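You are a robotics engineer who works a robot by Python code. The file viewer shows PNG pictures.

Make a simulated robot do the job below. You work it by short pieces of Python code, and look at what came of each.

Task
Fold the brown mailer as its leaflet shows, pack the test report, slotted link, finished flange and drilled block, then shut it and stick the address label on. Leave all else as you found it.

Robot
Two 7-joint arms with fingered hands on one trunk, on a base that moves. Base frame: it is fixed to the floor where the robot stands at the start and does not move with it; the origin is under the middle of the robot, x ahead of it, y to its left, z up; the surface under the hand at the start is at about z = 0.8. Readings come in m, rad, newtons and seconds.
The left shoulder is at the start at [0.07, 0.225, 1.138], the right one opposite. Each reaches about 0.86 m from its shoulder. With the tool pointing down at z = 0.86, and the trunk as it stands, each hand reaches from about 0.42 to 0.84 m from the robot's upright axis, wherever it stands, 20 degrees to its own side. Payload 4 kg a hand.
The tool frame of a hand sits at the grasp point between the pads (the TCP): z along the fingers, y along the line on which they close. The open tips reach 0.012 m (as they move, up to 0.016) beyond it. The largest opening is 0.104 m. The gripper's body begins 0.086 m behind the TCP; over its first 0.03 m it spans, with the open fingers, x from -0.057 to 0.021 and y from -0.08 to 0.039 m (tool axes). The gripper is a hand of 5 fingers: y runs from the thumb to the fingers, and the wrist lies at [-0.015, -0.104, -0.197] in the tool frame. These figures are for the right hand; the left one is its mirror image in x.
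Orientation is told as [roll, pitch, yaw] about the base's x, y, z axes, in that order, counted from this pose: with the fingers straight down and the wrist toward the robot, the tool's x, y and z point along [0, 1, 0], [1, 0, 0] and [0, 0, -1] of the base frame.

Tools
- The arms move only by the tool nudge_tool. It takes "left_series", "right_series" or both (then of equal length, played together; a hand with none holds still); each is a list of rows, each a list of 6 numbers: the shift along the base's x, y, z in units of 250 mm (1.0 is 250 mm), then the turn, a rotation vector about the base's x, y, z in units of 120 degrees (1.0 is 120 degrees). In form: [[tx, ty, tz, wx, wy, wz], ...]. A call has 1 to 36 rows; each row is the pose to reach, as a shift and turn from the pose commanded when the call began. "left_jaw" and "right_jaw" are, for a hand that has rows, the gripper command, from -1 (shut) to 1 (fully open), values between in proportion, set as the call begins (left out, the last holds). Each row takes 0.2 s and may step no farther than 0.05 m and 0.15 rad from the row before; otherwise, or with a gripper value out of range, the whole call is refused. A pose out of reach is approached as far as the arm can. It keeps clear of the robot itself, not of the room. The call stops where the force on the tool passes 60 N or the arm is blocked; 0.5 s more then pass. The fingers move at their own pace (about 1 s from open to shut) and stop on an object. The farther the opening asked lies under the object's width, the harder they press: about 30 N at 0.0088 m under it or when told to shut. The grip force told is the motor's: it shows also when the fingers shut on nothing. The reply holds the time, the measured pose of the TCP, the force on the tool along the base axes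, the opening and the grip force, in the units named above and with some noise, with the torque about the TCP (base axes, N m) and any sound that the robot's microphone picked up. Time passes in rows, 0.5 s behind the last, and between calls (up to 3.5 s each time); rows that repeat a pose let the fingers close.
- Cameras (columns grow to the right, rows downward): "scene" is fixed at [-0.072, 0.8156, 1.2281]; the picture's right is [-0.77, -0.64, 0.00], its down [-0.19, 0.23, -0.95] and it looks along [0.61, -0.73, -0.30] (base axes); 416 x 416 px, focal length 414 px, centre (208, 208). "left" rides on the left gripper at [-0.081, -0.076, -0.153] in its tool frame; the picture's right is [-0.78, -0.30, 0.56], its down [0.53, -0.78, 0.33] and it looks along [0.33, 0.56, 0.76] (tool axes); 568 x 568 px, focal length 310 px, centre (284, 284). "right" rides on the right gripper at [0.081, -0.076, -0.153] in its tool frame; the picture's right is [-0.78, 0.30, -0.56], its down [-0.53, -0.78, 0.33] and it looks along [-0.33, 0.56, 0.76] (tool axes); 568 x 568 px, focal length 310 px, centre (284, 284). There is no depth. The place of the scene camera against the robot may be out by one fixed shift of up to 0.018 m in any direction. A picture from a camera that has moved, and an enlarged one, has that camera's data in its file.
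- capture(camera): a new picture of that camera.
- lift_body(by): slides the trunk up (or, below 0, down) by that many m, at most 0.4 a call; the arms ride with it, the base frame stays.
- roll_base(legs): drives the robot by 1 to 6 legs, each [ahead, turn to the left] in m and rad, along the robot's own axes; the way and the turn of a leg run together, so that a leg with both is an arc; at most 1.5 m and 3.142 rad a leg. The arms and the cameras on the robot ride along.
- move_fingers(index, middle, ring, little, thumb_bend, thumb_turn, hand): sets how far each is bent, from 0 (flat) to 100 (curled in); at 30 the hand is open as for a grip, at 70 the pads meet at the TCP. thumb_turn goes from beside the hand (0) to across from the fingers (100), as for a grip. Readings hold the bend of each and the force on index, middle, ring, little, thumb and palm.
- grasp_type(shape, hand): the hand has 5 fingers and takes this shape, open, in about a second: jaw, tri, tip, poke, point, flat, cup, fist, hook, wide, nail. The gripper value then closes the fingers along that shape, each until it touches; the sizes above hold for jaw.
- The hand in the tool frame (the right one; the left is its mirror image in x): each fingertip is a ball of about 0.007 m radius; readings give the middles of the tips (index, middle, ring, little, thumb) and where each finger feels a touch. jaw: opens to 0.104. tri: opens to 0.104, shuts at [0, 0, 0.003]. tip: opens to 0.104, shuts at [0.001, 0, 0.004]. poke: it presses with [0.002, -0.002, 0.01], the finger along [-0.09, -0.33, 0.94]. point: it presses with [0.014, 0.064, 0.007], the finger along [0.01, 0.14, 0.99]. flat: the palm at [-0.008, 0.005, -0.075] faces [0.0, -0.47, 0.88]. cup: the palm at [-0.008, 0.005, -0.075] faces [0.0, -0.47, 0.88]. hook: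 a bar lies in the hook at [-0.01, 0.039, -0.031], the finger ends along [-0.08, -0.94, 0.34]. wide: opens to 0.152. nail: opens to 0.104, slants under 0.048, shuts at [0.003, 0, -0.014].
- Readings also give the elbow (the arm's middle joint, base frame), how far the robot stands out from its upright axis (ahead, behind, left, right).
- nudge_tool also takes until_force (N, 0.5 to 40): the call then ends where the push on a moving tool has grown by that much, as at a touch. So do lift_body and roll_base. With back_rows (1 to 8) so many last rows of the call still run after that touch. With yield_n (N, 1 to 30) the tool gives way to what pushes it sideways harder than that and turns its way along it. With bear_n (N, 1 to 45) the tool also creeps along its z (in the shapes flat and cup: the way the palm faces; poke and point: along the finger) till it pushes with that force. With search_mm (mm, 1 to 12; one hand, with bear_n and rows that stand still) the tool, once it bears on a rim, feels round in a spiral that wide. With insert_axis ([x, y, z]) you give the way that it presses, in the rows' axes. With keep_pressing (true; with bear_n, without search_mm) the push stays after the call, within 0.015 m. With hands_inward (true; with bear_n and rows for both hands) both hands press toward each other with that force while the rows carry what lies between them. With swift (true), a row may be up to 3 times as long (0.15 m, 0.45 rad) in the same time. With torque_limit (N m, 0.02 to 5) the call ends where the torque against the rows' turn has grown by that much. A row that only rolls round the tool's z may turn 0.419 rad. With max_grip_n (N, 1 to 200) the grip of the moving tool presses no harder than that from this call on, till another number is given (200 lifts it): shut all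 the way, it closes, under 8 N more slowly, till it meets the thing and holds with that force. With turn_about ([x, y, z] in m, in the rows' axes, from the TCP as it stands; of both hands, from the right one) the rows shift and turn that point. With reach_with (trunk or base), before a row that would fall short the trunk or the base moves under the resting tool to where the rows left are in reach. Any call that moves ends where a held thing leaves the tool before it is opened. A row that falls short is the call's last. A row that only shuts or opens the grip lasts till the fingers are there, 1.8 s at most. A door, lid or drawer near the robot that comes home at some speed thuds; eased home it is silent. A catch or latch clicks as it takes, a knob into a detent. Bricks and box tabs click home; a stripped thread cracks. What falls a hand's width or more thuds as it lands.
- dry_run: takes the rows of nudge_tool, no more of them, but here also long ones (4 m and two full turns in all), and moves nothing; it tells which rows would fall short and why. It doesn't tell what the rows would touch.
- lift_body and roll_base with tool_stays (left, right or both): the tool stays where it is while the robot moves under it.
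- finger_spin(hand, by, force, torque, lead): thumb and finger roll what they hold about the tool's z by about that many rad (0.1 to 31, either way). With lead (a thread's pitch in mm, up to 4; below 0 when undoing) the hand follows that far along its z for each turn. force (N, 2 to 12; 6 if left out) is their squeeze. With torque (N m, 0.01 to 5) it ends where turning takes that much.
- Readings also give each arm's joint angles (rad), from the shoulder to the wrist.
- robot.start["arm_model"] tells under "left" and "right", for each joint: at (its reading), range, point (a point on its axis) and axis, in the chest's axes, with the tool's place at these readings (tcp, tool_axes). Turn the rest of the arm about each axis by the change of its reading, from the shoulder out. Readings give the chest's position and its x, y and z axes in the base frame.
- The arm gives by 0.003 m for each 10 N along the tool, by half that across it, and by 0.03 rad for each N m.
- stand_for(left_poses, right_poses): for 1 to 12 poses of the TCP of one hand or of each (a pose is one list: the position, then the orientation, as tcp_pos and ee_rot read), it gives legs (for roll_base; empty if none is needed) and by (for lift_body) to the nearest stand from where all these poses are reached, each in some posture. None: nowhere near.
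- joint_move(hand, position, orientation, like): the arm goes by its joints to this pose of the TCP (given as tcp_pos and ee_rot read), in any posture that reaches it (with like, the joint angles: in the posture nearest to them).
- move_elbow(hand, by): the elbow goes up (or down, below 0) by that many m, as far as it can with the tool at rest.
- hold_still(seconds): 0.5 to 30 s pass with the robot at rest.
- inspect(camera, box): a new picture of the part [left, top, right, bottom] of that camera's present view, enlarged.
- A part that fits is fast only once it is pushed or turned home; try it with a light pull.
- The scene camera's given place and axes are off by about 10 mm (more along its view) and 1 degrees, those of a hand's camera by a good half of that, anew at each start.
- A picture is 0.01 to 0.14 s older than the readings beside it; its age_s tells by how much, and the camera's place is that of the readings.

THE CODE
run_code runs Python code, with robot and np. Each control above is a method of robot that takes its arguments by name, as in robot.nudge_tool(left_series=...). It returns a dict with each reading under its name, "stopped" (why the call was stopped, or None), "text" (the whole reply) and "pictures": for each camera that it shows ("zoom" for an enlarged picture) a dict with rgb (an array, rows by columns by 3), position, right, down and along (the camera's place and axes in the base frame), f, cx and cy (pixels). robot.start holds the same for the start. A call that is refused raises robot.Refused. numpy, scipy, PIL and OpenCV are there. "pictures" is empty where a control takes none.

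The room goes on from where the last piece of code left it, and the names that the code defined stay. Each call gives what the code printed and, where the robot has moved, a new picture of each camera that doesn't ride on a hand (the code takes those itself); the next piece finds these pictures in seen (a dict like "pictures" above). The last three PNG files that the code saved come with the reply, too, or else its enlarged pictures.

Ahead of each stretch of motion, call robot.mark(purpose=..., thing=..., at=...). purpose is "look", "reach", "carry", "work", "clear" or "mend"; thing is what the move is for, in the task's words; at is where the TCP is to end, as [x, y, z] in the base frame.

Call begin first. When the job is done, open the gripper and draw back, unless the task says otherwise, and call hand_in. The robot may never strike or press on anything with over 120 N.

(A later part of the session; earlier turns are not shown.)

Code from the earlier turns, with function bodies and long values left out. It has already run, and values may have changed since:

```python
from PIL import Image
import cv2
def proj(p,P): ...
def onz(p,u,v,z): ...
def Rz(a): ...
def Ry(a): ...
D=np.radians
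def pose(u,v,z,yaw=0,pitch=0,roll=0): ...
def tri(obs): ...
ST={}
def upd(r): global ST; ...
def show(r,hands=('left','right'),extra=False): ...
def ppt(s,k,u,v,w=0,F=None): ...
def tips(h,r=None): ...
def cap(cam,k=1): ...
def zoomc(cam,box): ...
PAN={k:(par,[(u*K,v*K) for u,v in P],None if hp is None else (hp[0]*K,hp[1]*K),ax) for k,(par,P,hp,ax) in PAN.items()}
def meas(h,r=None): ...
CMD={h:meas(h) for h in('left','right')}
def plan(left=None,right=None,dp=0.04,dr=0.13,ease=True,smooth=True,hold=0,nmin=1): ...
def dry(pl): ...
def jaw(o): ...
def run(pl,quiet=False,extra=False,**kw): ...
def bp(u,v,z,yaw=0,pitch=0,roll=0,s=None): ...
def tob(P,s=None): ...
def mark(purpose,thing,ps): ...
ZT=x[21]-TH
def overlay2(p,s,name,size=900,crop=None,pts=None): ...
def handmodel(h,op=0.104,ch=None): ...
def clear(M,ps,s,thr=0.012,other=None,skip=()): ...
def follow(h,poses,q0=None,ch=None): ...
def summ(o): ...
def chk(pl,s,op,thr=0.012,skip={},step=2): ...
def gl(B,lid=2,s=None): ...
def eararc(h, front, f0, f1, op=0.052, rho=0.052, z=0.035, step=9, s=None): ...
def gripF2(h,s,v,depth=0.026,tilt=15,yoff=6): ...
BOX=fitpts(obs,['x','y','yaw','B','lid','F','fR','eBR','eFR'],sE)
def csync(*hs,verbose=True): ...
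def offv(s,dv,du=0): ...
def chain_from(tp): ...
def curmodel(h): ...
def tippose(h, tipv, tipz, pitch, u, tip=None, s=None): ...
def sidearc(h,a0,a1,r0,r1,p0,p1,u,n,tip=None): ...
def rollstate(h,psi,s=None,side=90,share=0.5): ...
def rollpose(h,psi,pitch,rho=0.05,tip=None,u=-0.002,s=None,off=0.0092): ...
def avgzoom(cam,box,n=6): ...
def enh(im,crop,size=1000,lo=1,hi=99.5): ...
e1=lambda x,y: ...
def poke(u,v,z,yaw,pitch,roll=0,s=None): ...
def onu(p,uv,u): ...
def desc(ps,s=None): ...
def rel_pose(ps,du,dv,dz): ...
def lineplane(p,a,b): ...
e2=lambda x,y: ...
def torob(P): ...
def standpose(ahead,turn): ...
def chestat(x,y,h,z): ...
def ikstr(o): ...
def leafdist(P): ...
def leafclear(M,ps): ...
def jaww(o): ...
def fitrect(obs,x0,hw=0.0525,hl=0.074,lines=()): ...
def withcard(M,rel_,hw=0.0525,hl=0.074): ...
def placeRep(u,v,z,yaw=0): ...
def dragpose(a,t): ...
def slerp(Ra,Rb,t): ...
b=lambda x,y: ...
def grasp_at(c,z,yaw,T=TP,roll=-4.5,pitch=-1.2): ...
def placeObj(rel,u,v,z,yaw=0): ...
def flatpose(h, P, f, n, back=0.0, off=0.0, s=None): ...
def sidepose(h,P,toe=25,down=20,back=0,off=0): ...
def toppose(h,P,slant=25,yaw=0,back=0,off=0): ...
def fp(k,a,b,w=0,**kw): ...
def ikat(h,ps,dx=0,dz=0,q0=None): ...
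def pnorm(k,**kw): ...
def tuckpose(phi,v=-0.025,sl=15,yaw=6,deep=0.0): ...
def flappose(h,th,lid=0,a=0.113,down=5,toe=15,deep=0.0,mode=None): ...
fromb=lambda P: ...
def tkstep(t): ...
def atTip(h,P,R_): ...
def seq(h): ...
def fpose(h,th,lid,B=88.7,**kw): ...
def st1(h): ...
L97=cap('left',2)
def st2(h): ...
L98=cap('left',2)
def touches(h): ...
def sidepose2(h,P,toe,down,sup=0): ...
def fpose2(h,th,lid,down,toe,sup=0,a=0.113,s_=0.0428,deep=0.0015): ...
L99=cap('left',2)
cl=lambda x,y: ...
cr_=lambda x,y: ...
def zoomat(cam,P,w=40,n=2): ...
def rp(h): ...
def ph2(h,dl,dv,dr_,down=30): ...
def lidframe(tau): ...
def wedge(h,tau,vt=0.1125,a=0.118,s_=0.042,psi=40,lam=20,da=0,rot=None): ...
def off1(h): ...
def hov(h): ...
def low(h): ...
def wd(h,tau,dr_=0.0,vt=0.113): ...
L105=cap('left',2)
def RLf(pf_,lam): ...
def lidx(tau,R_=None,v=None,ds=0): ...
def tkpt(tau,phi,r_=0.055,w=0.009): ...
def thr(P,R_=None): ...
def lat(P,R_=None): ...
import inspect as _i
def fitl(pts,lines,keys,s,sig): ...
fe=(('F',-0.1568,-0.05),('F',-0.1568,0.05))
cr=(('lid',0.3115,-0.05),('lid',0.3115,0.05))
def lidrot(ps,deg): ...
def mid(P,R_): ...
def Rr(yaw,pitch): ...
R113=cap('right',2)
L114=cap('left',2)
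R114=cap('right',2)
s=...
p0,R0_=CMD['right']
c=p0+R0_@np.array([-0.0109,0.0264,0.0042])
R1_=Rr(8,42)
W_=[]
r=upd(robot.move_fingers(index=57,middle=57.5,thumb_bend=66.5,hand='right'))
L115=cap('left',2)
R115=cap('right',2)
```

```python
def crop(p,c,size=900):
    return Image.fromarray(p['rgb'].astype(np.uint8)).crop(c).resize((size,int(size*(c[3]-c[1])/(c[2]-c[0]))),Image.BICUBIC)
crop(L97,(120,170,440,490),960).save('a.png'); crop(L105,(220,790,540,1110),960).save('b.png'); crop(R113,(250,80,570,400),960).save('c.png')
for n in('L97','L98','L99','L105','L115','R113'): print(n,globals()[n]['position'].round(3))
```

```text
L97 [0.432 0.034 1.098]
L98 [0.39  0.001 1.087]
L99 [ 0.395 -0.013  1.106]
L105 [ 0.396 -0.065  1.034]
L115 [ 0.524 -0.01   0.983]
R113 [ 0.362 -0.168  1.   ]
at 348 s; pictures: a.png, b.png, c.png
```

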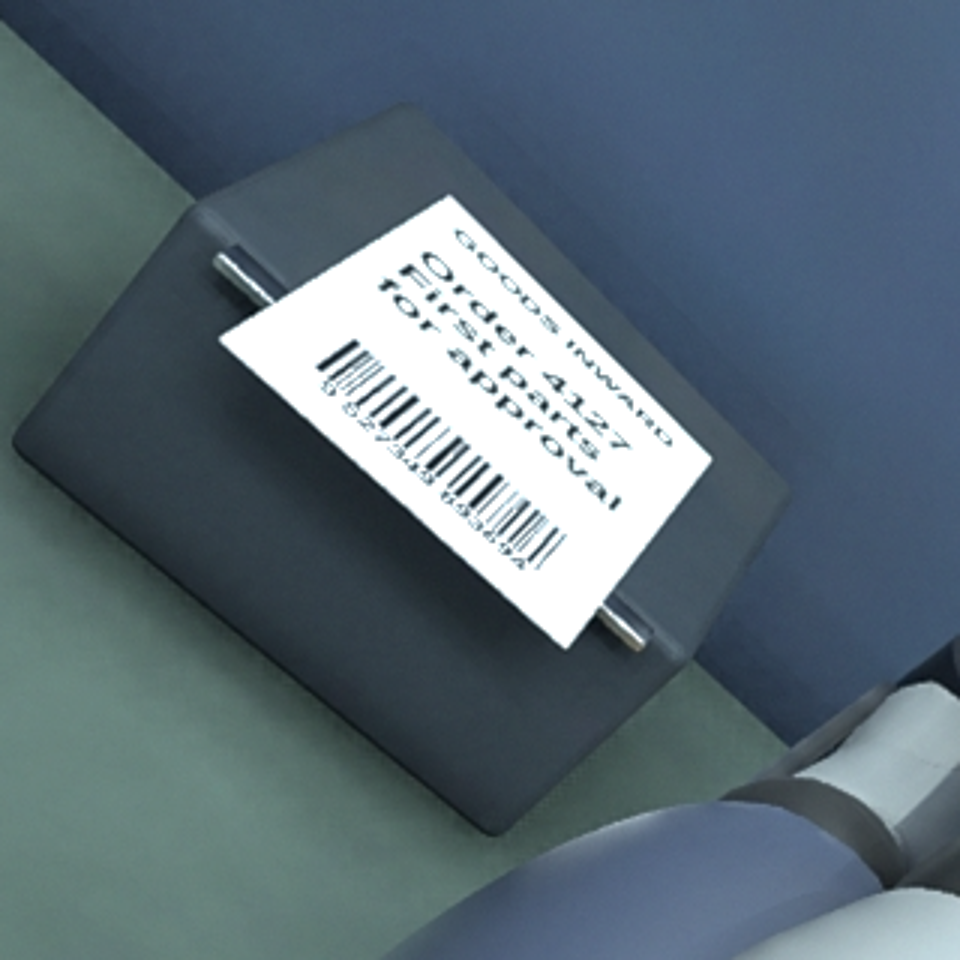

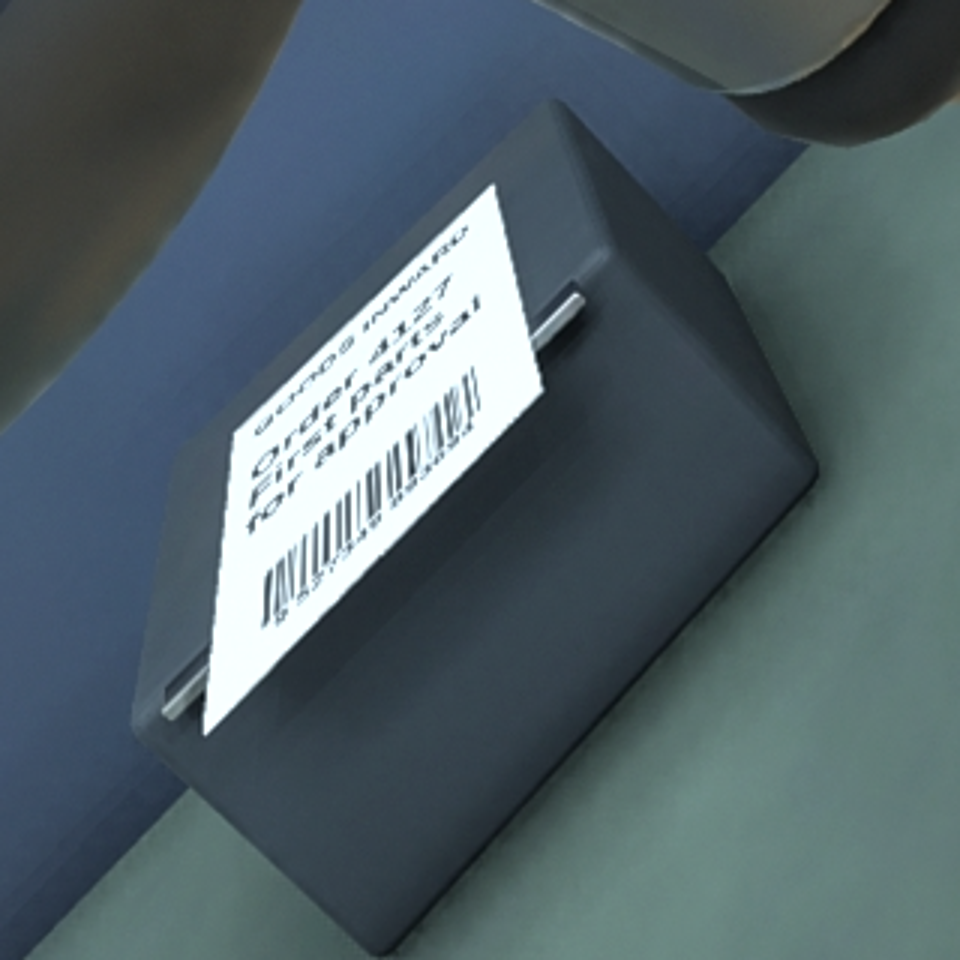

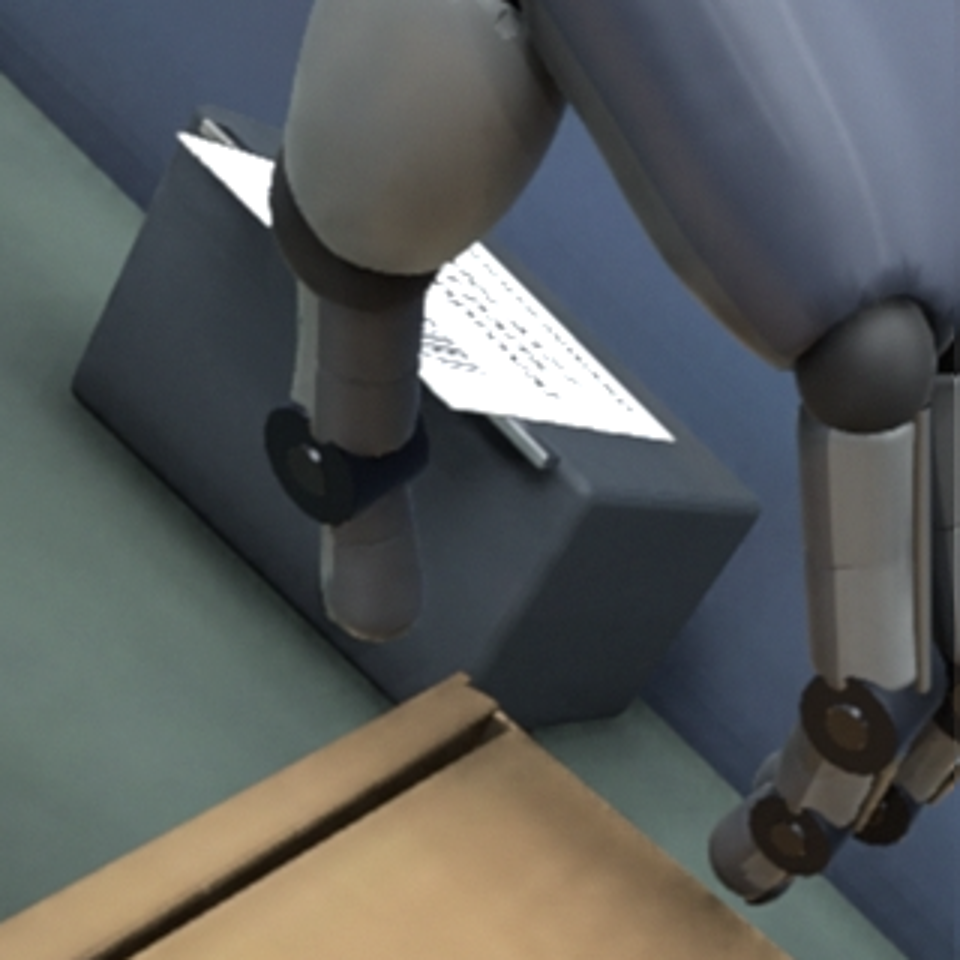

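```python
f97=lambda x,y:(120+x/3,170+y/3); f105=lambda x,y:(220+x/3,790+y/3); f113=lambda x,y:(250+x/3,80+y/3)
LO={'BL':[(L97,f97(450,195)),(L98,(252,169)),(L99,(245,32)),(L105,f105(234,432))],
'BR':[(L97,f97(713,459)),(L98,(339,260)),(L99,(337,147)),(L105,f105(495,183)),(R113,f113(677,441)),(L115,(393,1037))],
'FR':[(L97,f97(566,650)),(L98,(287,307)),(L99,(273,197)),(L105,f105(543,388)),(R113,f113(452,408)),(L115,(482,1036))],
'FL':[(L97,f97(219,339)),(L98,(171,196)),(L99,(147,58)),(L105,f105(204,736)),(R113,f113(176,132))],
'barR':[(L97,f97(641,644)),(L105,f105(582,299)),(R113,f113(545,463)),(L115,(462,1000))],
'barL':[(L97,f97(218,260)),(L105,f105(166,713)),(R113,f113(203,123))],
'botR':[(L97,f97(495,838)),(L105,f105(821,470)),(L115,(603,965))],
'botL':[(L97,f97(10,443)),(L105,f105(380,957)),(R113,f113(70,390))],
'topBR':[(L97,f97(793,490)),(L105,f105(555,96)),(R113,f113(760,512))]}
LP={}
for k,o in LO.items():
    P_,e=tri(o); LP[k]=P_; print(k,P_.round(4),(np.array(e)*1000).round(1))
print(np.linalg.norm(LP['FL']-LP['FR']),np.linalg.norm(LP['BL']-LP['BR']),np.linalg.norm(LP['FL']-LP['BL']),np.linalg.norm(LP['FR']-LP['BR']))
z=avgzoom('scene',[115,215,185,285],10); ZL=z; enh(z['rgb'],(0,0,z['rgb'].shape[1],z['rgb'].shape[0]),1000).save('a.png')
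z=avgzoom('scene',[25,245,100,320],10); ZL2=z; enh(z['rgb'],(0,0,z['rgb'].shape[1],z['rgb'].shape[0]),1000).save('b.png')
z=avgzoom('scene',[130,180,190,240],10); ZL3=z; enh(z['rgb'],(0,0,z['rgb'].shape[1],z['rgb'].shape[0]),1000).save('c.png')
```

```text
BL [0.8965 0.0179 0.8806] [0.4 0.6 1.2 1.9]
BR [ 0.8855 -0.0544  0.8805] [1.1 1.  1.7 1.3 1.9 1.6]
FR [ 0.7761 -0.039   0.8802] [0.9 1.2 2.3 1.  2.7 1.6]
FL [0.7851 0.0341 0.8808] [1.  1.3 1.7 1.4 2.6]
barR [ 0.7992 -0.0528  0.8775] [1.8 1.3 1.6 1.3]
barL [0.8082 0.042  0.8789] [1.9 0.4 1.8]
botR [ 0.8094 -0.0636  0.806 ] [1.6 0.5 1.4]
botL [0.821 0.05  0.808] [1.9 0.4 1.9]
topBR [ 0.9078 -0.0771  0.8771] [2.3 0.5 2.2]
0.07373566594239893 0.07315621316586629 0.11262896372117272 0.11048240080884546
at 348 s; pictures: a.png, b.png, c.png
```

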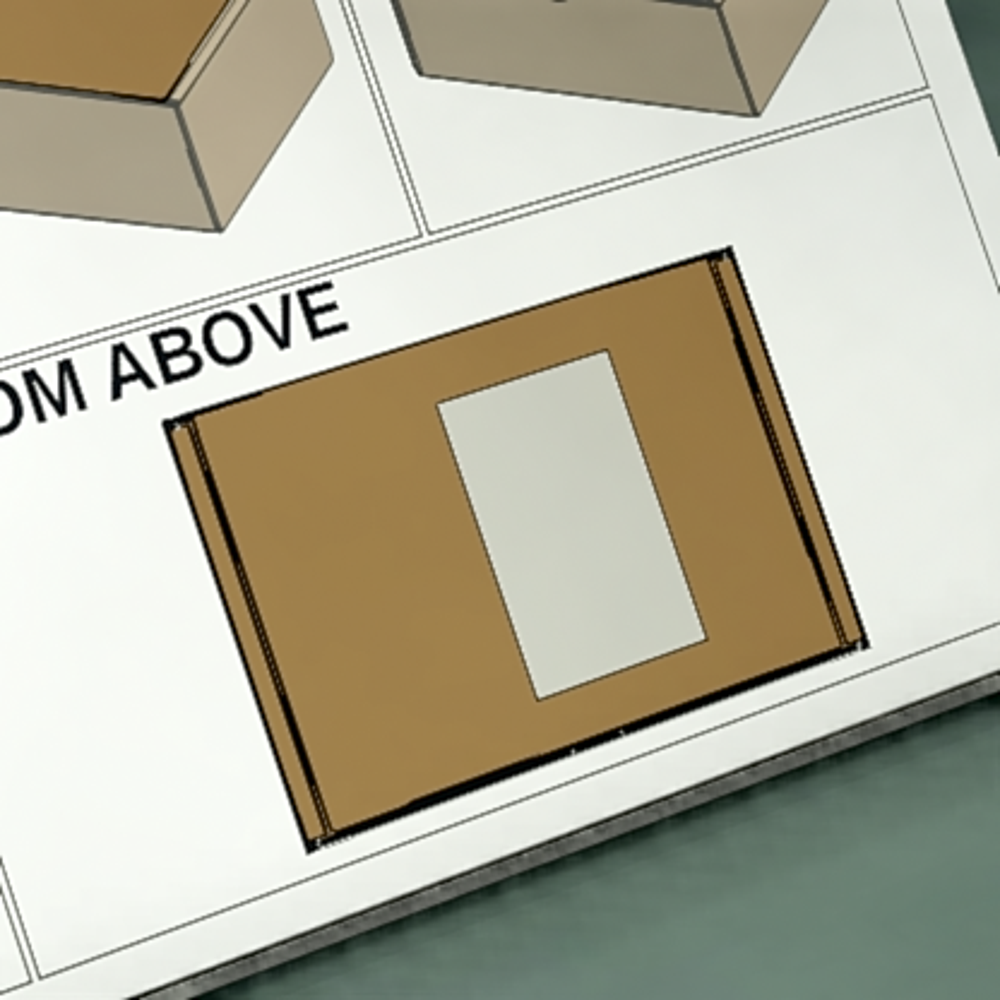

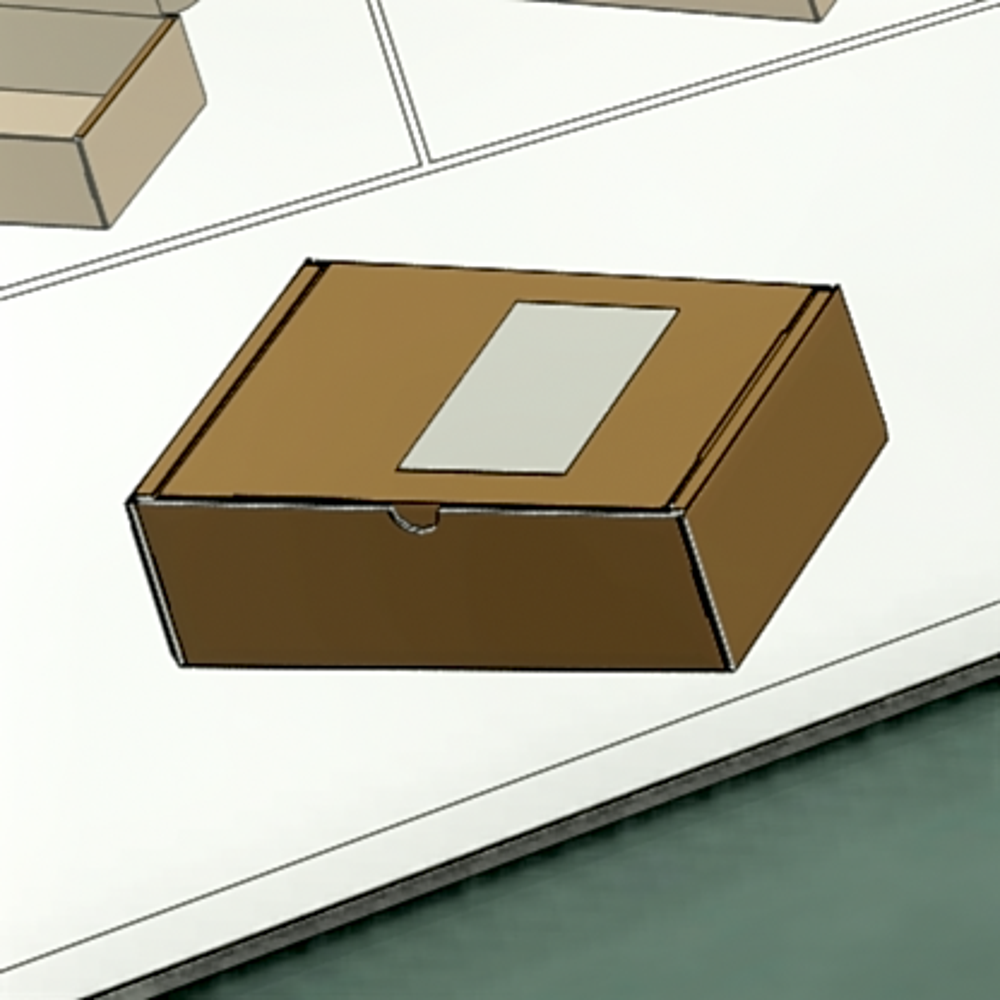

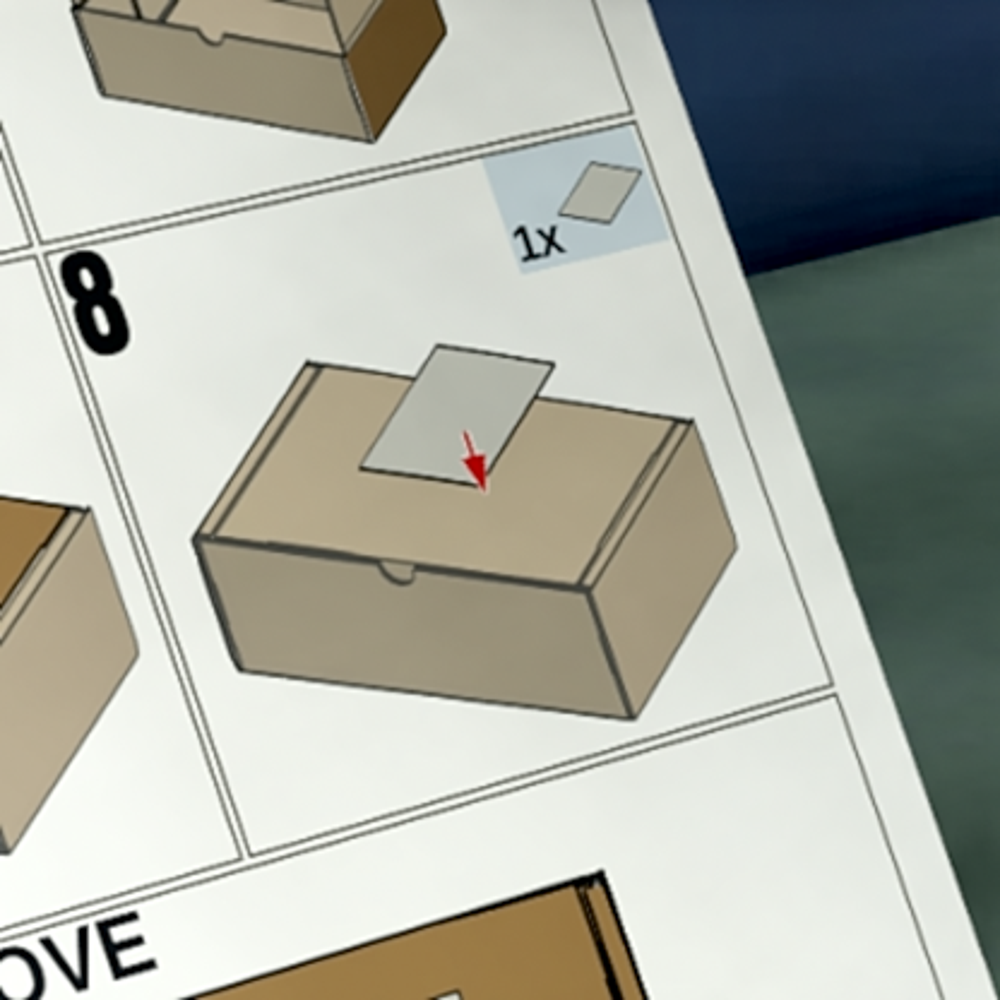

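```python
src=np.float32([[164,423],[731,247],[868,646],[309,853]]); dst=np.float32([[0.0803,0.1235],[0.0803,-0.1235],[-0.0803,-0.1235],[-0.0803,0.1235]])
Hm=cv2.getPerspectiveTransform(src,dst); q_=cv2.perspectiveTransform(np.float32([[[438,404],[608,349],[707,639],[539,701]]]),Hm)[0]; print(q_.round(4),q_.mean(0).round(4))
print(ST['chest'] if 'chest' in ST else [k for k in ST if 'left' not in k and 'right' not in k])
print([ (j['range']) for j in robot.start['arm_model']['left']['joints']] if 'joints' in robot.start['arm_model']['left'] else robot.start['arm_model']['left'])
```

```text
[[ 0.0572  0.0174]
 [ 0.0574 -0.0579]
 [-0.057  -0.0578]
 [-0.0575  0.0174]] [ 0.     -0.0202]
['stopped', 'text', 'time', 'robot x, y, heading', 'stands out', 'chest position', 'chest axes']
{'at': [1.80013, 0.08762, -1.4275, 1.55788, -1.98863, 1.66155, -1.72037], 'range': [[-1.15192, 2.96706], [-0.40143, 2.56563], [-2.56563, 2.56563], [0.03491, 2.51327], [-2.86234, 2.86234], [-2.00713, 2.00713], [-3.00197, 3.00197]], 'point': [[0.0698, 0.1552, 0.0001], [0.0698, 0.2252, 0.0], [0.1658, 0.2339, 0.0225], [0.391, 0.2344, 0.078], [0.4167, 0.1387, 0.0985], [0.4303, -0.0689, 0.1327], [0.4634, -0.0689, 0.0887]], 'axis': [[0.0, -1.0, 0.0002], [-0.2275, 0.0002, 0.9738], [-0.9701, -0.0875, -0.2266], [0.2373, -0.1425, -0.9609], [-0.0644, 0.9847, -0.1619], [0.7896, 0.1495, 0.5951], [-0.6018, -0.0002, 0.7986]], 'slides': [False, False, False, False, False, False, False], 'tcp': [0.5348, -0.0839, -0.0646], 'tool_axes': [[-0.0005, 1.0, -0.0002], [1.0, 0.0005, 0.0], [0.0, -0.0002, -1.0]]}
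at 348 s; pictures: none, as the robot has not moved
```

```python
BOX.update(x=0.5905,y=-0.2262,yaw=3.5,F=88,B=91,lid=89.5,tk=90)
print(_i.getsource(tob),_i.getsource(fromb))
Rb=Rz(D(BOX['yaw'])); O=np.array([BOX['x'],BOX['y'],ZT])
LE=(LP['FL']+LP['FR'])/2; LYAW=-7.8; RLb=Rz(D(LYAW))
THS=np.array([0,-0.0078,0.003])
def labgrip(s_,dv,dz,pitch=63,rel=0):   # thumb centre at s_ from the front edge, when shut
    R_=RLb@Ry(D(90-pitch))@Rz(D(rel))@pose(0,0,0,0,90)[1]
    return LE+RLb@np.array([s_,dv,-0.0072+dz])-R_@THS,R_
for rel in(0,-8,8):
    G_=labgrip(0.011,0,0,63,rel); A_=labgrip(-0.035,0,0.004,63,rel)
    p0,R0_=CMD['left']
    W_=[(p0+np.array([0.005,0.012,0.03]),slerp(R0_,A_[1],0.12)),(np.array([0.70,-0.045,0.925]),slerp(R0_,A_[1],0.55)),A_]
    pl=plan(left=W_); o=follow('left',pl['left']); print(rel,len(pl['left']),summ(o))
    M_=handmodel('left',0.025); print(min((leafclear(M_,ps) for ps in pl['left']),key=lambda a:a[1]),leafclear(M_,G_),clear(M_,G_,BOX,0.04))
    chk(pl,BOX,{'left':0.025,'right':0.04},0.012)
    print('arm pts',o[-1][3].round(3)[[1,3,5]], 'leaf',min(leafdist(a[3][3][None]*(1-t)+a[3][5][None]*t).min() for a in o for t in np.linspace(0,1,6)))
    dry(pl)
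```

```text
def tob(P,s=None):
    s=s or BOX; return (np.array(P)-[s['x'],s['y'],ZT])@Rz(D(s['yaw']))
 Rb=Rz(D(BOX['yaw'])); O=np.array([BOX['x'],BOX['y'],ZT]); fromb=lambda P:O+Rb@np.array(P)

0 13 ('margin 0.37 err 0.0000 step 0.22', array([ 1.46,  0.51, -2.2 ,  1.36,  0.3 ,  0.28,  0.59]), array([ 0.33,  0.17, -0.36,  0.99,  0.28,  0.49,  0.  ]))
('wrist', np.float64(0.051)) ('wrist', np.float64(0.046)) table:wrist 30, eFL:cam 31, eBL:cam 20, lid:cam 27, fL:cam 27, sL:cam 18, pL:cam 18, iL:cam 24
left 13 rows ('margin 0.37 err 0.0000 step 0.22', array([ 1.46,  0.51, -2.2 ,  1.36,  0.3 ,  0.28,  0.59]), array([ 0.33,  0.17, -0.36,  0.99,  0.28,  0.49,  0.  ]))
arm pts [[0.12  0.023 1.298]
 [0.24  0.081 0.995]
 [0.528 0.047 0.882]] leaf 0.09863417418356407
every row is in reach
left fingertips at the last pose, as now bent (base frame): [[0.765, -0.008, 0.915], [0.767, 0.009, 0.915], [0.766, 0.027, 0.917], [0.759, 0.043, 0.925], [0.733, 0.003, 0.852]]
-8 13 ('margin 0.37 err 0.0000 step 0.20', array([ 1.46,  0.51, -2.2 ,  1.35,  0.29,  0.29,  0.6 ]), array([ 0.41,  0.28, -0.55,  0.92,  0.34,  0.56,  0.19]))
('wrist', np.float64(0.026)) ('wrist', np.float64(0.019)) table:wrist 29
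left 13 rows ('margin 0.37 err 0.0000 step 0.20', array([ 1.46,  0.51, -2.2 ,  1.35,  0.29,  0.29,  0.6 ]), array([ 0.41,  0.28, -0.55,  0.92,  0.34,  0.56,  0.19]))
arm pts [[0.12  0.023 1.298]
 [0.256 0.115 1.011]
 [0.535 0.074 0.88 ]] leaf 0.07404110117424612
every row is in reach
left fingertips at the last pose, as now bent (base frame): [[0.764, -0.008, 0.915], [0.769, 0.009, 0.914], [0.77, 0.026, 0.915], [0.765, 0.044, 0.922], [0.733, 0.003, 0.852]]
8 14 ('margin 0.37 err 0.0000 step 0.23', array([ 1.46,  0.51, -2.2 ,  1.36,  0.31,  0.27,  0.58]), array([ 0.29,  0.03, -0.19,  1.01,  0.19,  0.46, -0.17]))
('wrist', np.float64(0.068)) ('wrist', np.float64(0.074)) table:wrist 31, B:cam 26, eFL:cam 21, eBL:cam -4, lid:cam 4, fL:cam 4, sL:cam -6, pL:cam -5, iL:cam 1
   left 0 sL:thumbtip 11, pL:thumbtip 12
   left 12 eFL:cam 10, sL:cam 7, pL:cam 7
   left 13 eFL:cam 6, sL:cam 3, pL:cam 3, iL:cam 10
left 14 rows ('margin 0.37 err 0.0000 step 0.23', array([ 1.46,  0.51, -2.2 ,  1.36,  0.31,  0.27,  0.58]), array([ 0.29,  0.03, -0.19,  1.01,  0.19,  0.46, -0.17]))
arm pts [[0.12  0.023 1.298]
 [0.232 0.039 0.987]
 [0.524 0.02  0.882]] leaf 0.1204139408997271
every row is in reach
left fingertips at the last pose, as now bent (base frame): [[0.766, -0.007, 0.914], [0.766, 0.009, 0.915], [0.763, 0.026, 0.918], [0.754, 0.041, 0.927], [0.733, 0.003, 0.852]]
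at 348 s; pictures: scene
```

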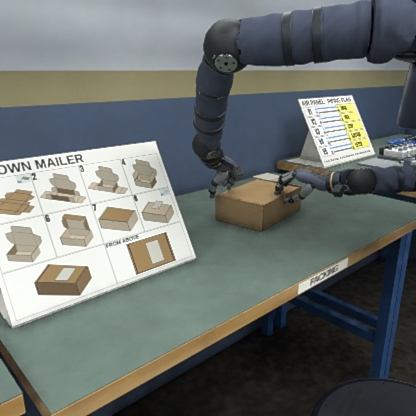

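```python
REL=-3
G_=labgrip(0.011,0,0,63,REL); A_=labgrip(-0.035,0,0.004,63,REL)
p0,R0_=CMD['left']
WL_=[(p0+np.array([0.005,0.014,0.035]),slerp(R0_,A_[1],0.12)),(np.array([0.70,-0.04,0.928]),slerp(R0_,A_[1],0.55)),A_]
RW=bp(0.01,-0.15,0.16,55,0)
p0,R0_=CMD['right']
WR_=[(p0+np.array([-0.006,-0.004,0.035]),slerp(R0_,RW[1],0.1)),(p0+np.array([0.015,-0.05,0.08]),slerp(R0_,RW[1],0.5)),RW]
pl=plan(left=WL_,right=WR_)
chk(pl,BOX,{'left':0.056,'right':0.07},0.012,step=1); dry(pl)
M_=handmodel('left',0.056); print(min((leafclear(M_,ps) for ps in pl['left']),key=lambda a:a[1]))
# laying pose
def laypose(al,du=0,dv=0,dz=0,s_=0.011,rel=REL,dyaw=0):
    R_=Rb@Rz(D(dyaw))@Ry(D(al))@Rz(D(rel))@pose(0,0,0,0,90)[1]
    far=fromb([0.0557+du,-0.020+dv,0.0812+dz]); Rl=Rb@Rz(D(dyaw))@Ry(D(al))
    return far+Rl@np.array([s_-0.1115,0,-0.0072])-R_@THS,R_
for al in(15,20,25,30): print(al,clear(handmodel('left',0.0),laypose(al),BOX,0.02),'|',clear(handmodel('left',0.02),laypose(al),BOX,0.02),summ(follow('left',[A_,G_,(np.array([0.7,-0.1,0.96]),G_[1]),laypose(al)],q0=follow('left',pl['left'])[-1][0])))
```

```text
left 13 rows ('margin 0.36 err 0.0000 step 0.21', array([ 1.47,  0.51, -2.2 ,  1.36,  0.3 ,  0.29,  0.6 ]), array([ 0.36,  0.21, -0.43,  0.97,  0.3 ,  0.51,  0.07]))
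right 13 rows ('margin 0.25 err 0.0000 step 0.27', array([-0.25,  0.28, -0.73,  1.95, -1.18, -0.71,  1.28]), array([ 0.81,  0.95, -1.  ,  1.76,  1.35, -0.95, -0.32]))
every row is in reach
left fingertips at the last pose, as now bent (base frame): [[0.765, -0.008, 0.915], [0.768, 0.009, 0.914], [0.768, 0.026, 0.916], [0.761, 0.043, 0.924], [0.733, 0.003, 0.852]]
right fingertips at the last pose, as now bent (base frame): [[0.618, -0.351, 0.955], [0.632, -0.36, 0.955], [0.648, -0.366, 0.959], [0.662, -0.373, 0.971], [0.603, -0.382, 0.958]]
('wrist', np.float64(0.041))
15 table:wrist 11, F:thumb1 2, lid:thumb2 1, tk:thumb1 2 | table:wrist 11, F:thumb1 -3, lid:thumb2 -4, tk:thumb1 -2 ('margin 0.18 err 0.0000 step 0.83', array([ 0.36,  0.22, -0.44,  0.97,  0.33,  0.51,  0.06]), array([-0.13, -0.23, -0.62,  1.19,  0.47,  0.96, -0.75]))
20 F:thumb1 13, lid:thumb2 12, tk:thumb1 14 | F:thumb1 9, lid:thumb2 7, tk:thumb1 9 ('margin 0.16 err 0.0000 step 0.83', array([ 0.36,  0.22, -0.44,  0.97,  0.33,  0.51,  0.06]), array([-0.19, -0.25, -0.6 ,  1.32,  0.52,  0.8 , -0.83]))
25  | lid:thumb2 17 ('margin 0.12 err 0.0000 step 0.83', array([ 0.36,  0.22, -0.44,  0.97,  0.33,  0.51,  0.06]), array([-0.24, -0.28, -0.56,  1.43,  0.57,  0.65, -0.92]))
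30  |  ('margin 0.06 err 0.0000 step 0.83', array([ 0.36,  0.22, -0.44,  0.97,  0.33,  0.51,  0.06]), array([-0.28, -0.34, -0.52,  1.52,  0.64,  0.51, -1.05]))
at 348 s; pictures: scene
```

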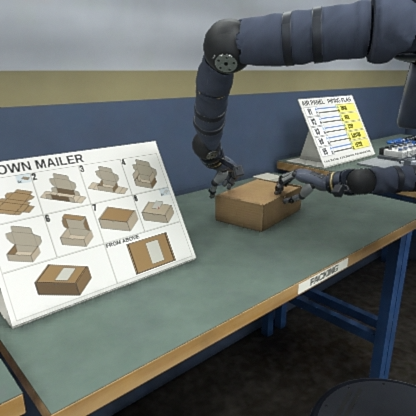

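```python
pl2=plan(left=WL_+[G_,(G_[0]+[-0.02,0,0.07],G_[1]),(laypose(22)[0]+[0.03,0.05,0.05],laypose(22)[1]),laypose(20)])
dry(pl2)
print(ST['chest position'],ST['stands out'])
o=follow('left',pl2['left']); print(o[-1][3].round(3)[[1,3,5]],o[-1][0].round(2))
```

```text
left hand would fall short: row 23, 24, 25, 26 (row 23: the arm would meet the other arm; short by 0.031 m and 0.017 rad; the last pose is in reach with the trunk moved by 0.05 m; with reach_with the robot looks for a place from which the rows are in reach)
left fingertips at the last pose, as now bent (base frame): [[0.566, -0.255, 0.948], [0.566, -0.238, 0.948], [0.562, -0.221, 0.949], [0.552, -0.206, 0.956], [0.541, -0.25, 0.882]]
[0.0675, -0.2069, 1.2975] [0.635, 0.27, 0.423, 0.354]
[[ 0.12   0.023  1.298]
 [ 0.141 -0.004  0.969]
 [ 0.329 -0.237  0.886]] [ 0.02 -0.04 -0.97  1.32  1.08  1.03 -1.1 ]
at 348 s; pictures: scene
```

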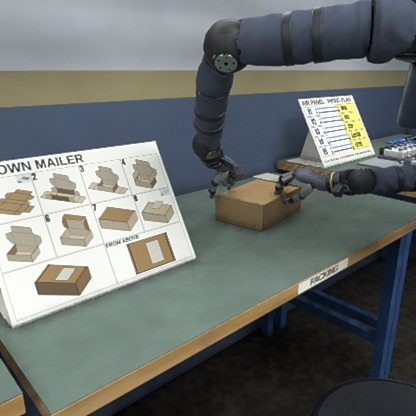

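```python
mark('reach','address label',A_)
r=run(pl,right_jaw=jaw(0.07))
L116=cap('left',2); R116=cap('right',2)
Image.fromarray(L116['rgb'].astype(np.uint8)).save('a.png'); Image.fromarray(R116['rgb'].astype(np.uint8)).save('b.png')
z=avgzoom('scene',[190,140,320,250],4); enh(z['rgb'],(0,0,z['rgb'].shape[1],z['rgb'].shape[0]),1000).save('c.png')
```

```text
err left [-0.6 -2.1 -0.3] 0.6
  err right [0.8 0.5 0.3] 0.1
t 351.0 stopped: None
  left p [0.7462 0.0002 0.8853] rpy [ -2.8 -62.6  -8.4] F [0.5, -0.5, -0.4] T [-0.04, 0.0, 0.01] op 0.0561 g 0.1 ff [0.0, 0.0, 0.0, 0.1, 0.0, 0.1]
  right p [ 0.6104 -0.3748  0.9602] rpy [-0.1  0.1 58.4] F [-0.3, 0.6, -0.1] T [0.0, -0.02, -0.01] op 0.0712 g 0.2 ff [0.0, 0.0, 0.0, 0.0, 0.0, 0.1]
   left joints allow a turn about the tool's z of : [2.618, -1.571]
   right joints allow a turn about the tool's z of : [2.967, -2.793]
  >> ["left joints allow a turn about the tool's z of: [2.618, -1.571]", "right joints allow a turn about the tool's z of: [2.967, -2.793]"]
at 351 s; pictures: scene, a.png, b.png, c.png
```

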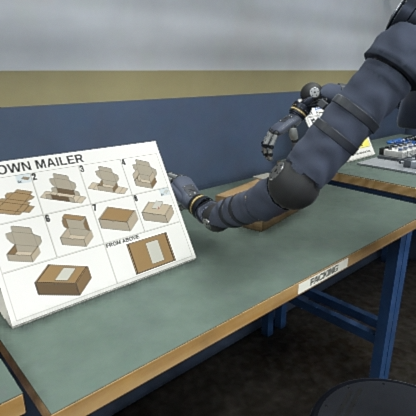

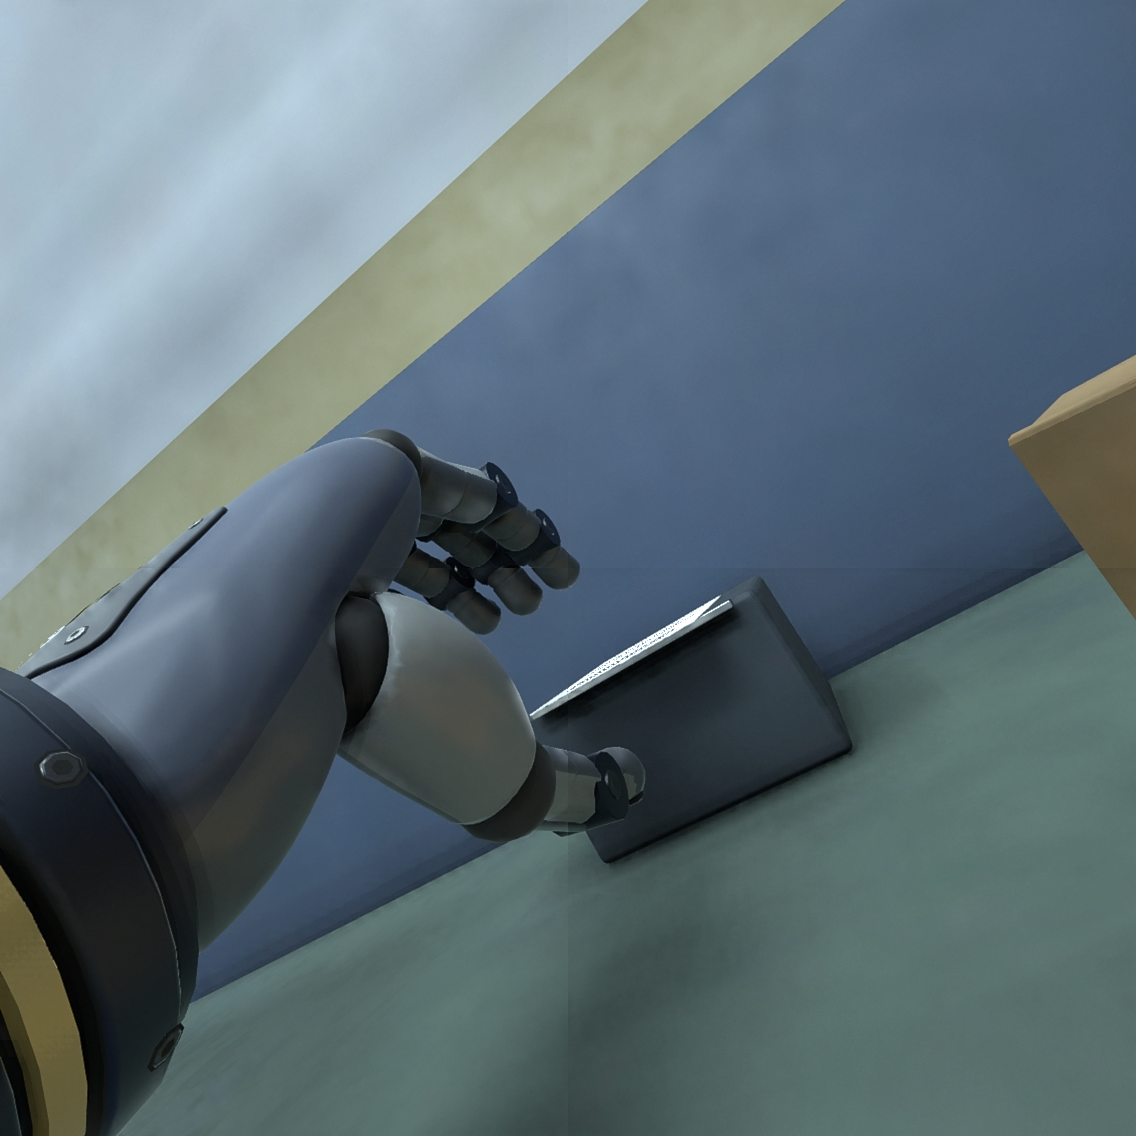

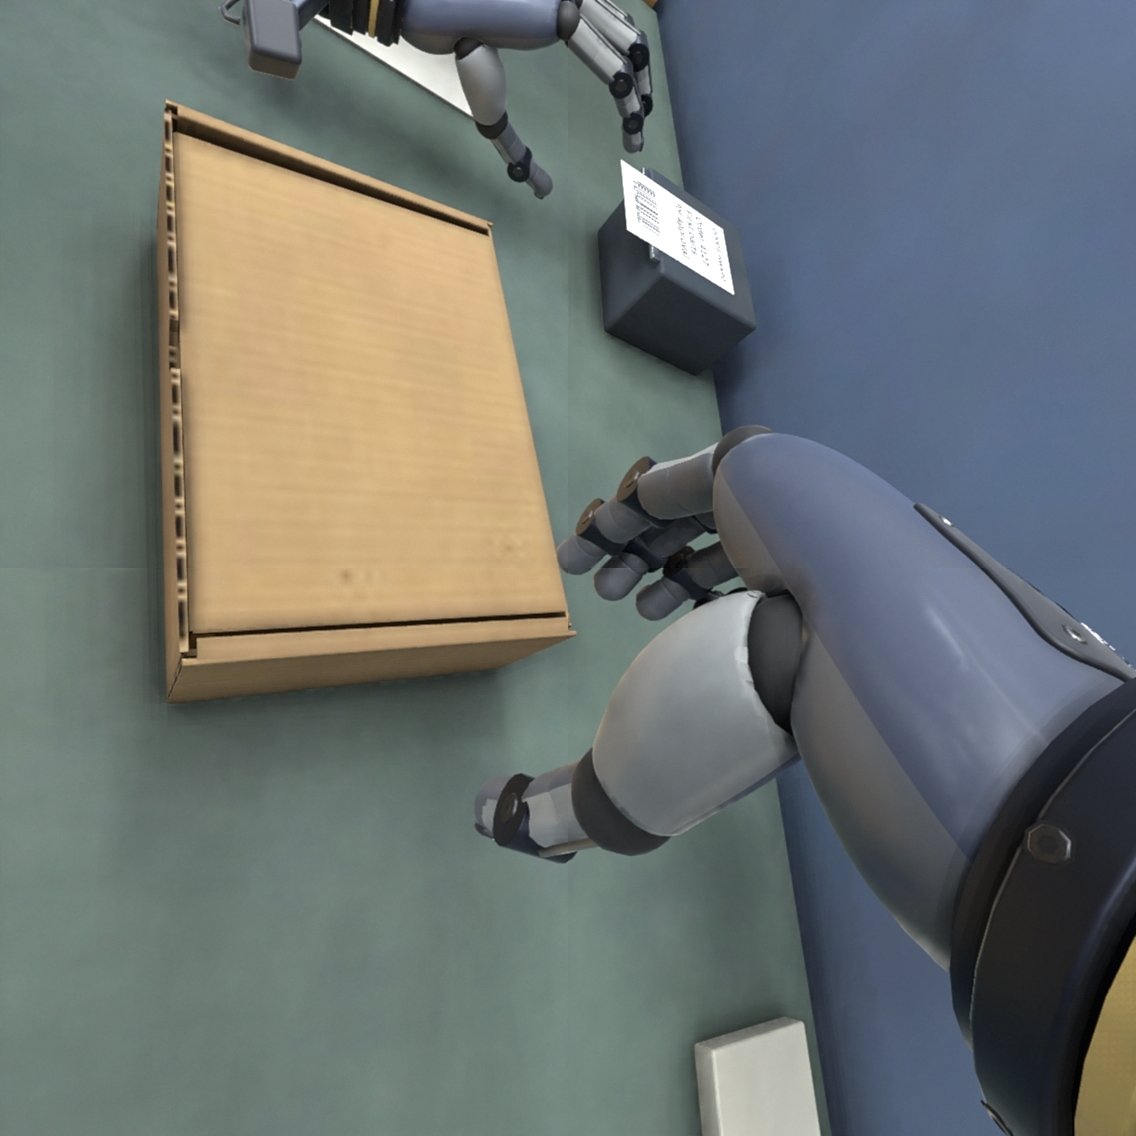

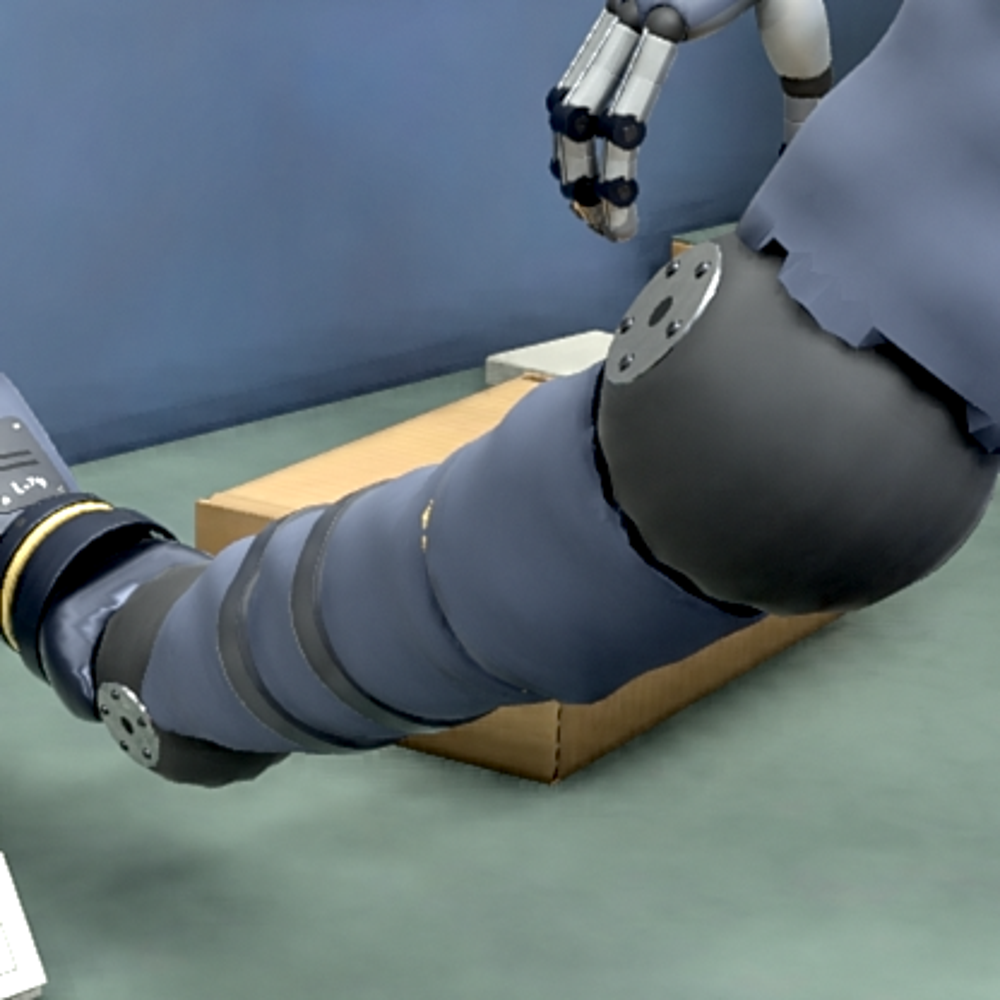

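```python
ZA=zoomc('left',[255,270,385,400]); ZB=zoomc('right',[245,50,385,190])
def marks(p,pts,name):
    im=p['rgb'].astype(np.uint8).copy()
    for P_ in pts:
        uv=proj(p,np.array(P_)); cv2.circle(im,tuple(np.round((uv-0.5)*16).astype(int).tolist()),48,(255,0,0),1,cv2.LINE_AA,4)
    Image.fromarray(im).save(name)
marks(ZA,list(LP.values())+list(tips('left')),'a.png'); marks(ZB,list(LP.values())+list(tips('left')),'b.png'); print(ZA['rgb'].shape,ZB['rgb'].shape)
```

```text
(568, 568, 3) (568, 568, 3)
at 351 s; pictures: a.png, b.png
```

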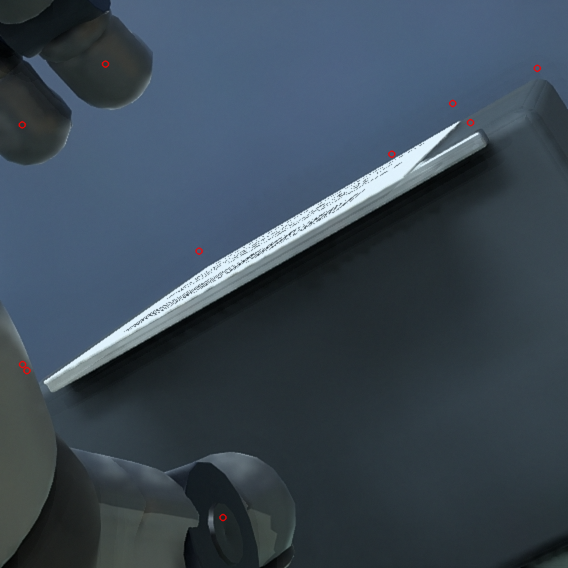

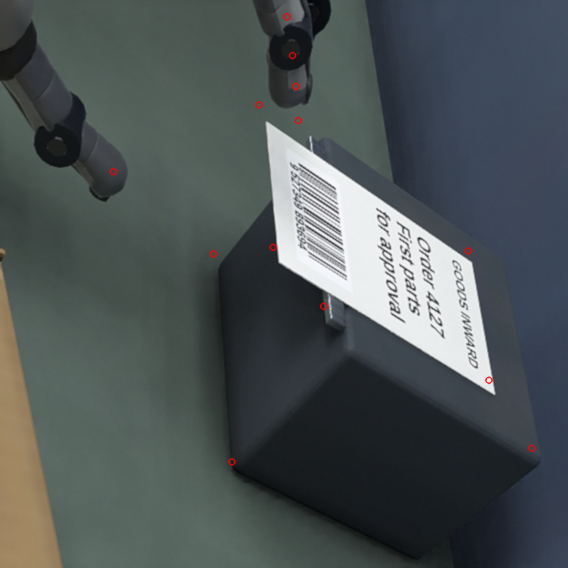

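```python
LO2={'BL':[(ZB,(472,263)),(ZA,(212,265)),(L105,f105(234,432))],
'BR':[(ZB,(495,394)),(ZA,(461,121)),(L115,(393,1037))],
'FR':[(ZB,(279,262)),(ZA,(405,177)),(L115,(482,1036))],
'FL':[(ZB,(266,122)),(ZA,(45,381))],
'barR':[(ZB,(333,328)),(ZA,(485,139)),(L115,(462,1000))]}
LP2={}
for k,o in LO2.items():
    P_,e=tri(o); LP2[k]=P_; print(k,P_.round(4),(np.array(e)*1000).round(1))
print(np.linalg.norm(LP2['FL']-LP2['FR']),np.linalg.norm(LP2['BL']-LP2['BR']),np.linalg.norm(LP2['FL']-LP2['BL']),np.linalg.norm(LP2['FR']-LP2['BR']))
for k,uv in(('FL',(266,122)),('FR',(279,262)),('BR',(495,394)),('BL',(472,263))): print(k,onz(ZB,*uv,0.876).round(4))
E2=(LP2['FL']+LP2['FR'])/2; print(E2,(LP2['barR']-E2)@RLb,(LP2['BR']-E2)@RLb,(LP2['BL']-E2)@RLb)
ZC=zoomc('right',[300,90,350,140]); Image.fromarray(ZC['rgb'].astype(np.uint8)).save('a.png')
ZD=zoomc('left',[330,285,380,335]); Image.fromarray(ZD['rgb'].astype(np.uint8)).save('b.png')
```

```text
BL [0.9049 0.0197 0.8762] [0.3 1.3 1.3]
BR [ 0.8949 -0.054   0.8766] [0.7 0.8 1.4]
FR [ 0.7829 -0.0385  0.8763] [0.6 0.6 1.1]
FL [0.7922 0.0346 0.8763] [0.1 0.1]
barR [ 0.8087 -0.0538  0.8734] [1.4 0.1 1.4]
0.07361362761902378 0.07435197738572752 0.11363858903388016 0.11298143256746879
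FL [0.7927 0.0354 0.876 ]
FR [ 0.7823 -0.0387  0.876 ]
BR [ 0.8945 -0.054   0.876 ]
BL [0.9047 0.0198 0.876 ]
[ 0.7876 -0.002   0.8763] [ 0.028  -0.0485 -0.0028] [ 0.1134 -0.037   0.0003] [ 0.1133  0.0373 -0.0001]
at 351 s; pictures: a.png, b.png
```

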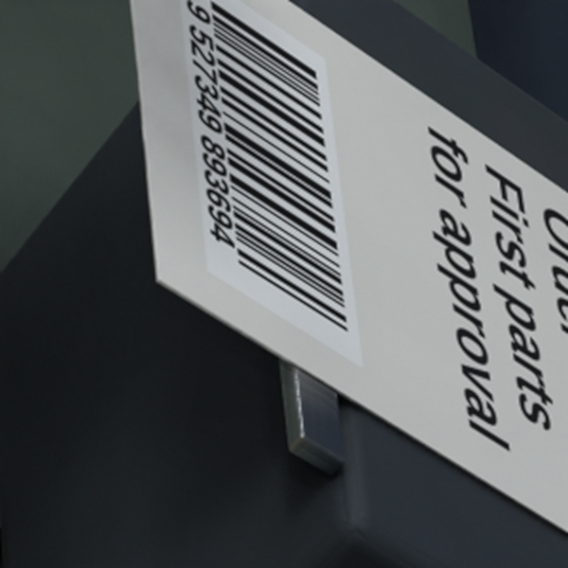

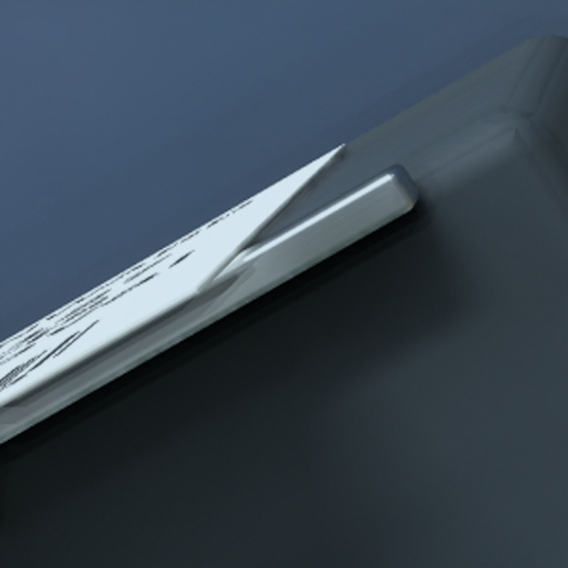

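```python
LE=E2.copy(); LE[2]=0.876; PIN=np.array([0,-0.0004,0.0035])
def labgrip(s_,dv=0,dz=0,pitch=63,rel=REL):
    R_=RLb@Ry(D(90-pitch))@Rz(D(rel))@pose(0,0,0,0,90)[1]
    return LE+RLb@np.array([s_,dv,dz])-R_@PIN,R_
G_=labgrip(0.0155,0.0,0)
pl=plan(left=[G_],dp=0.016); print(len(pl['left']),clear(handmodel('left',0.02),G_,BOX,0.04))
mark('reach','address label',G_)
r=run(pl,left_jaw=jaw(0.02))
print([((t-LE)@RLb).round(4).tolist() for t in tips('left')])
ZA=zoomc('left',[240,250,390,400]); ZB=zoomc('right',[260,40,380,160])
Image.fromarray(ZA['rgb'].astype(np.uint8)).resize((900,900),Image.BICUBIC).save('a.png'); Image.fromarray(ZB['rgb'].astype(np.uint8)).resize((900,900),Image.BICUBIC).save('b.png')
```

```text
5 table:wrist 26, eBL:cam 29, lid:cam 36, fL:cam 36, sL:cam 27, pL:cam 27, iL:cam 33
  err left [ 0.9 -1.2  0.2] 0.6
t 352.4 stopped: None
  left p [ 0.8009 -0.0047  0.8781] rpy [ -2.6 -62.6  -8.5] F [-0.1, 0.2, 0.2] T [-0.02, 0.01, 0.02] op 0.0184 g 0.2 ff [0.0, 0.0, 0.0, 0.1, 0.0, 0.1]
   left joints allow a turn about the tool's z of : [4.887, -1.745]
  >> ["left joints allow a turn about the tool's z of: [4.887, -1.745]"]
[[0.0248, -0.0072, 0.0157], [0.0256, 0.0101, 0.0155], [0.0231, 0.0271, 0.0175], [0.0146, 0.0419, 0.0248], [0.0084, -0.0015, -0.0154]]
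at 352 s; pictures: scene, a.png, b.png
```

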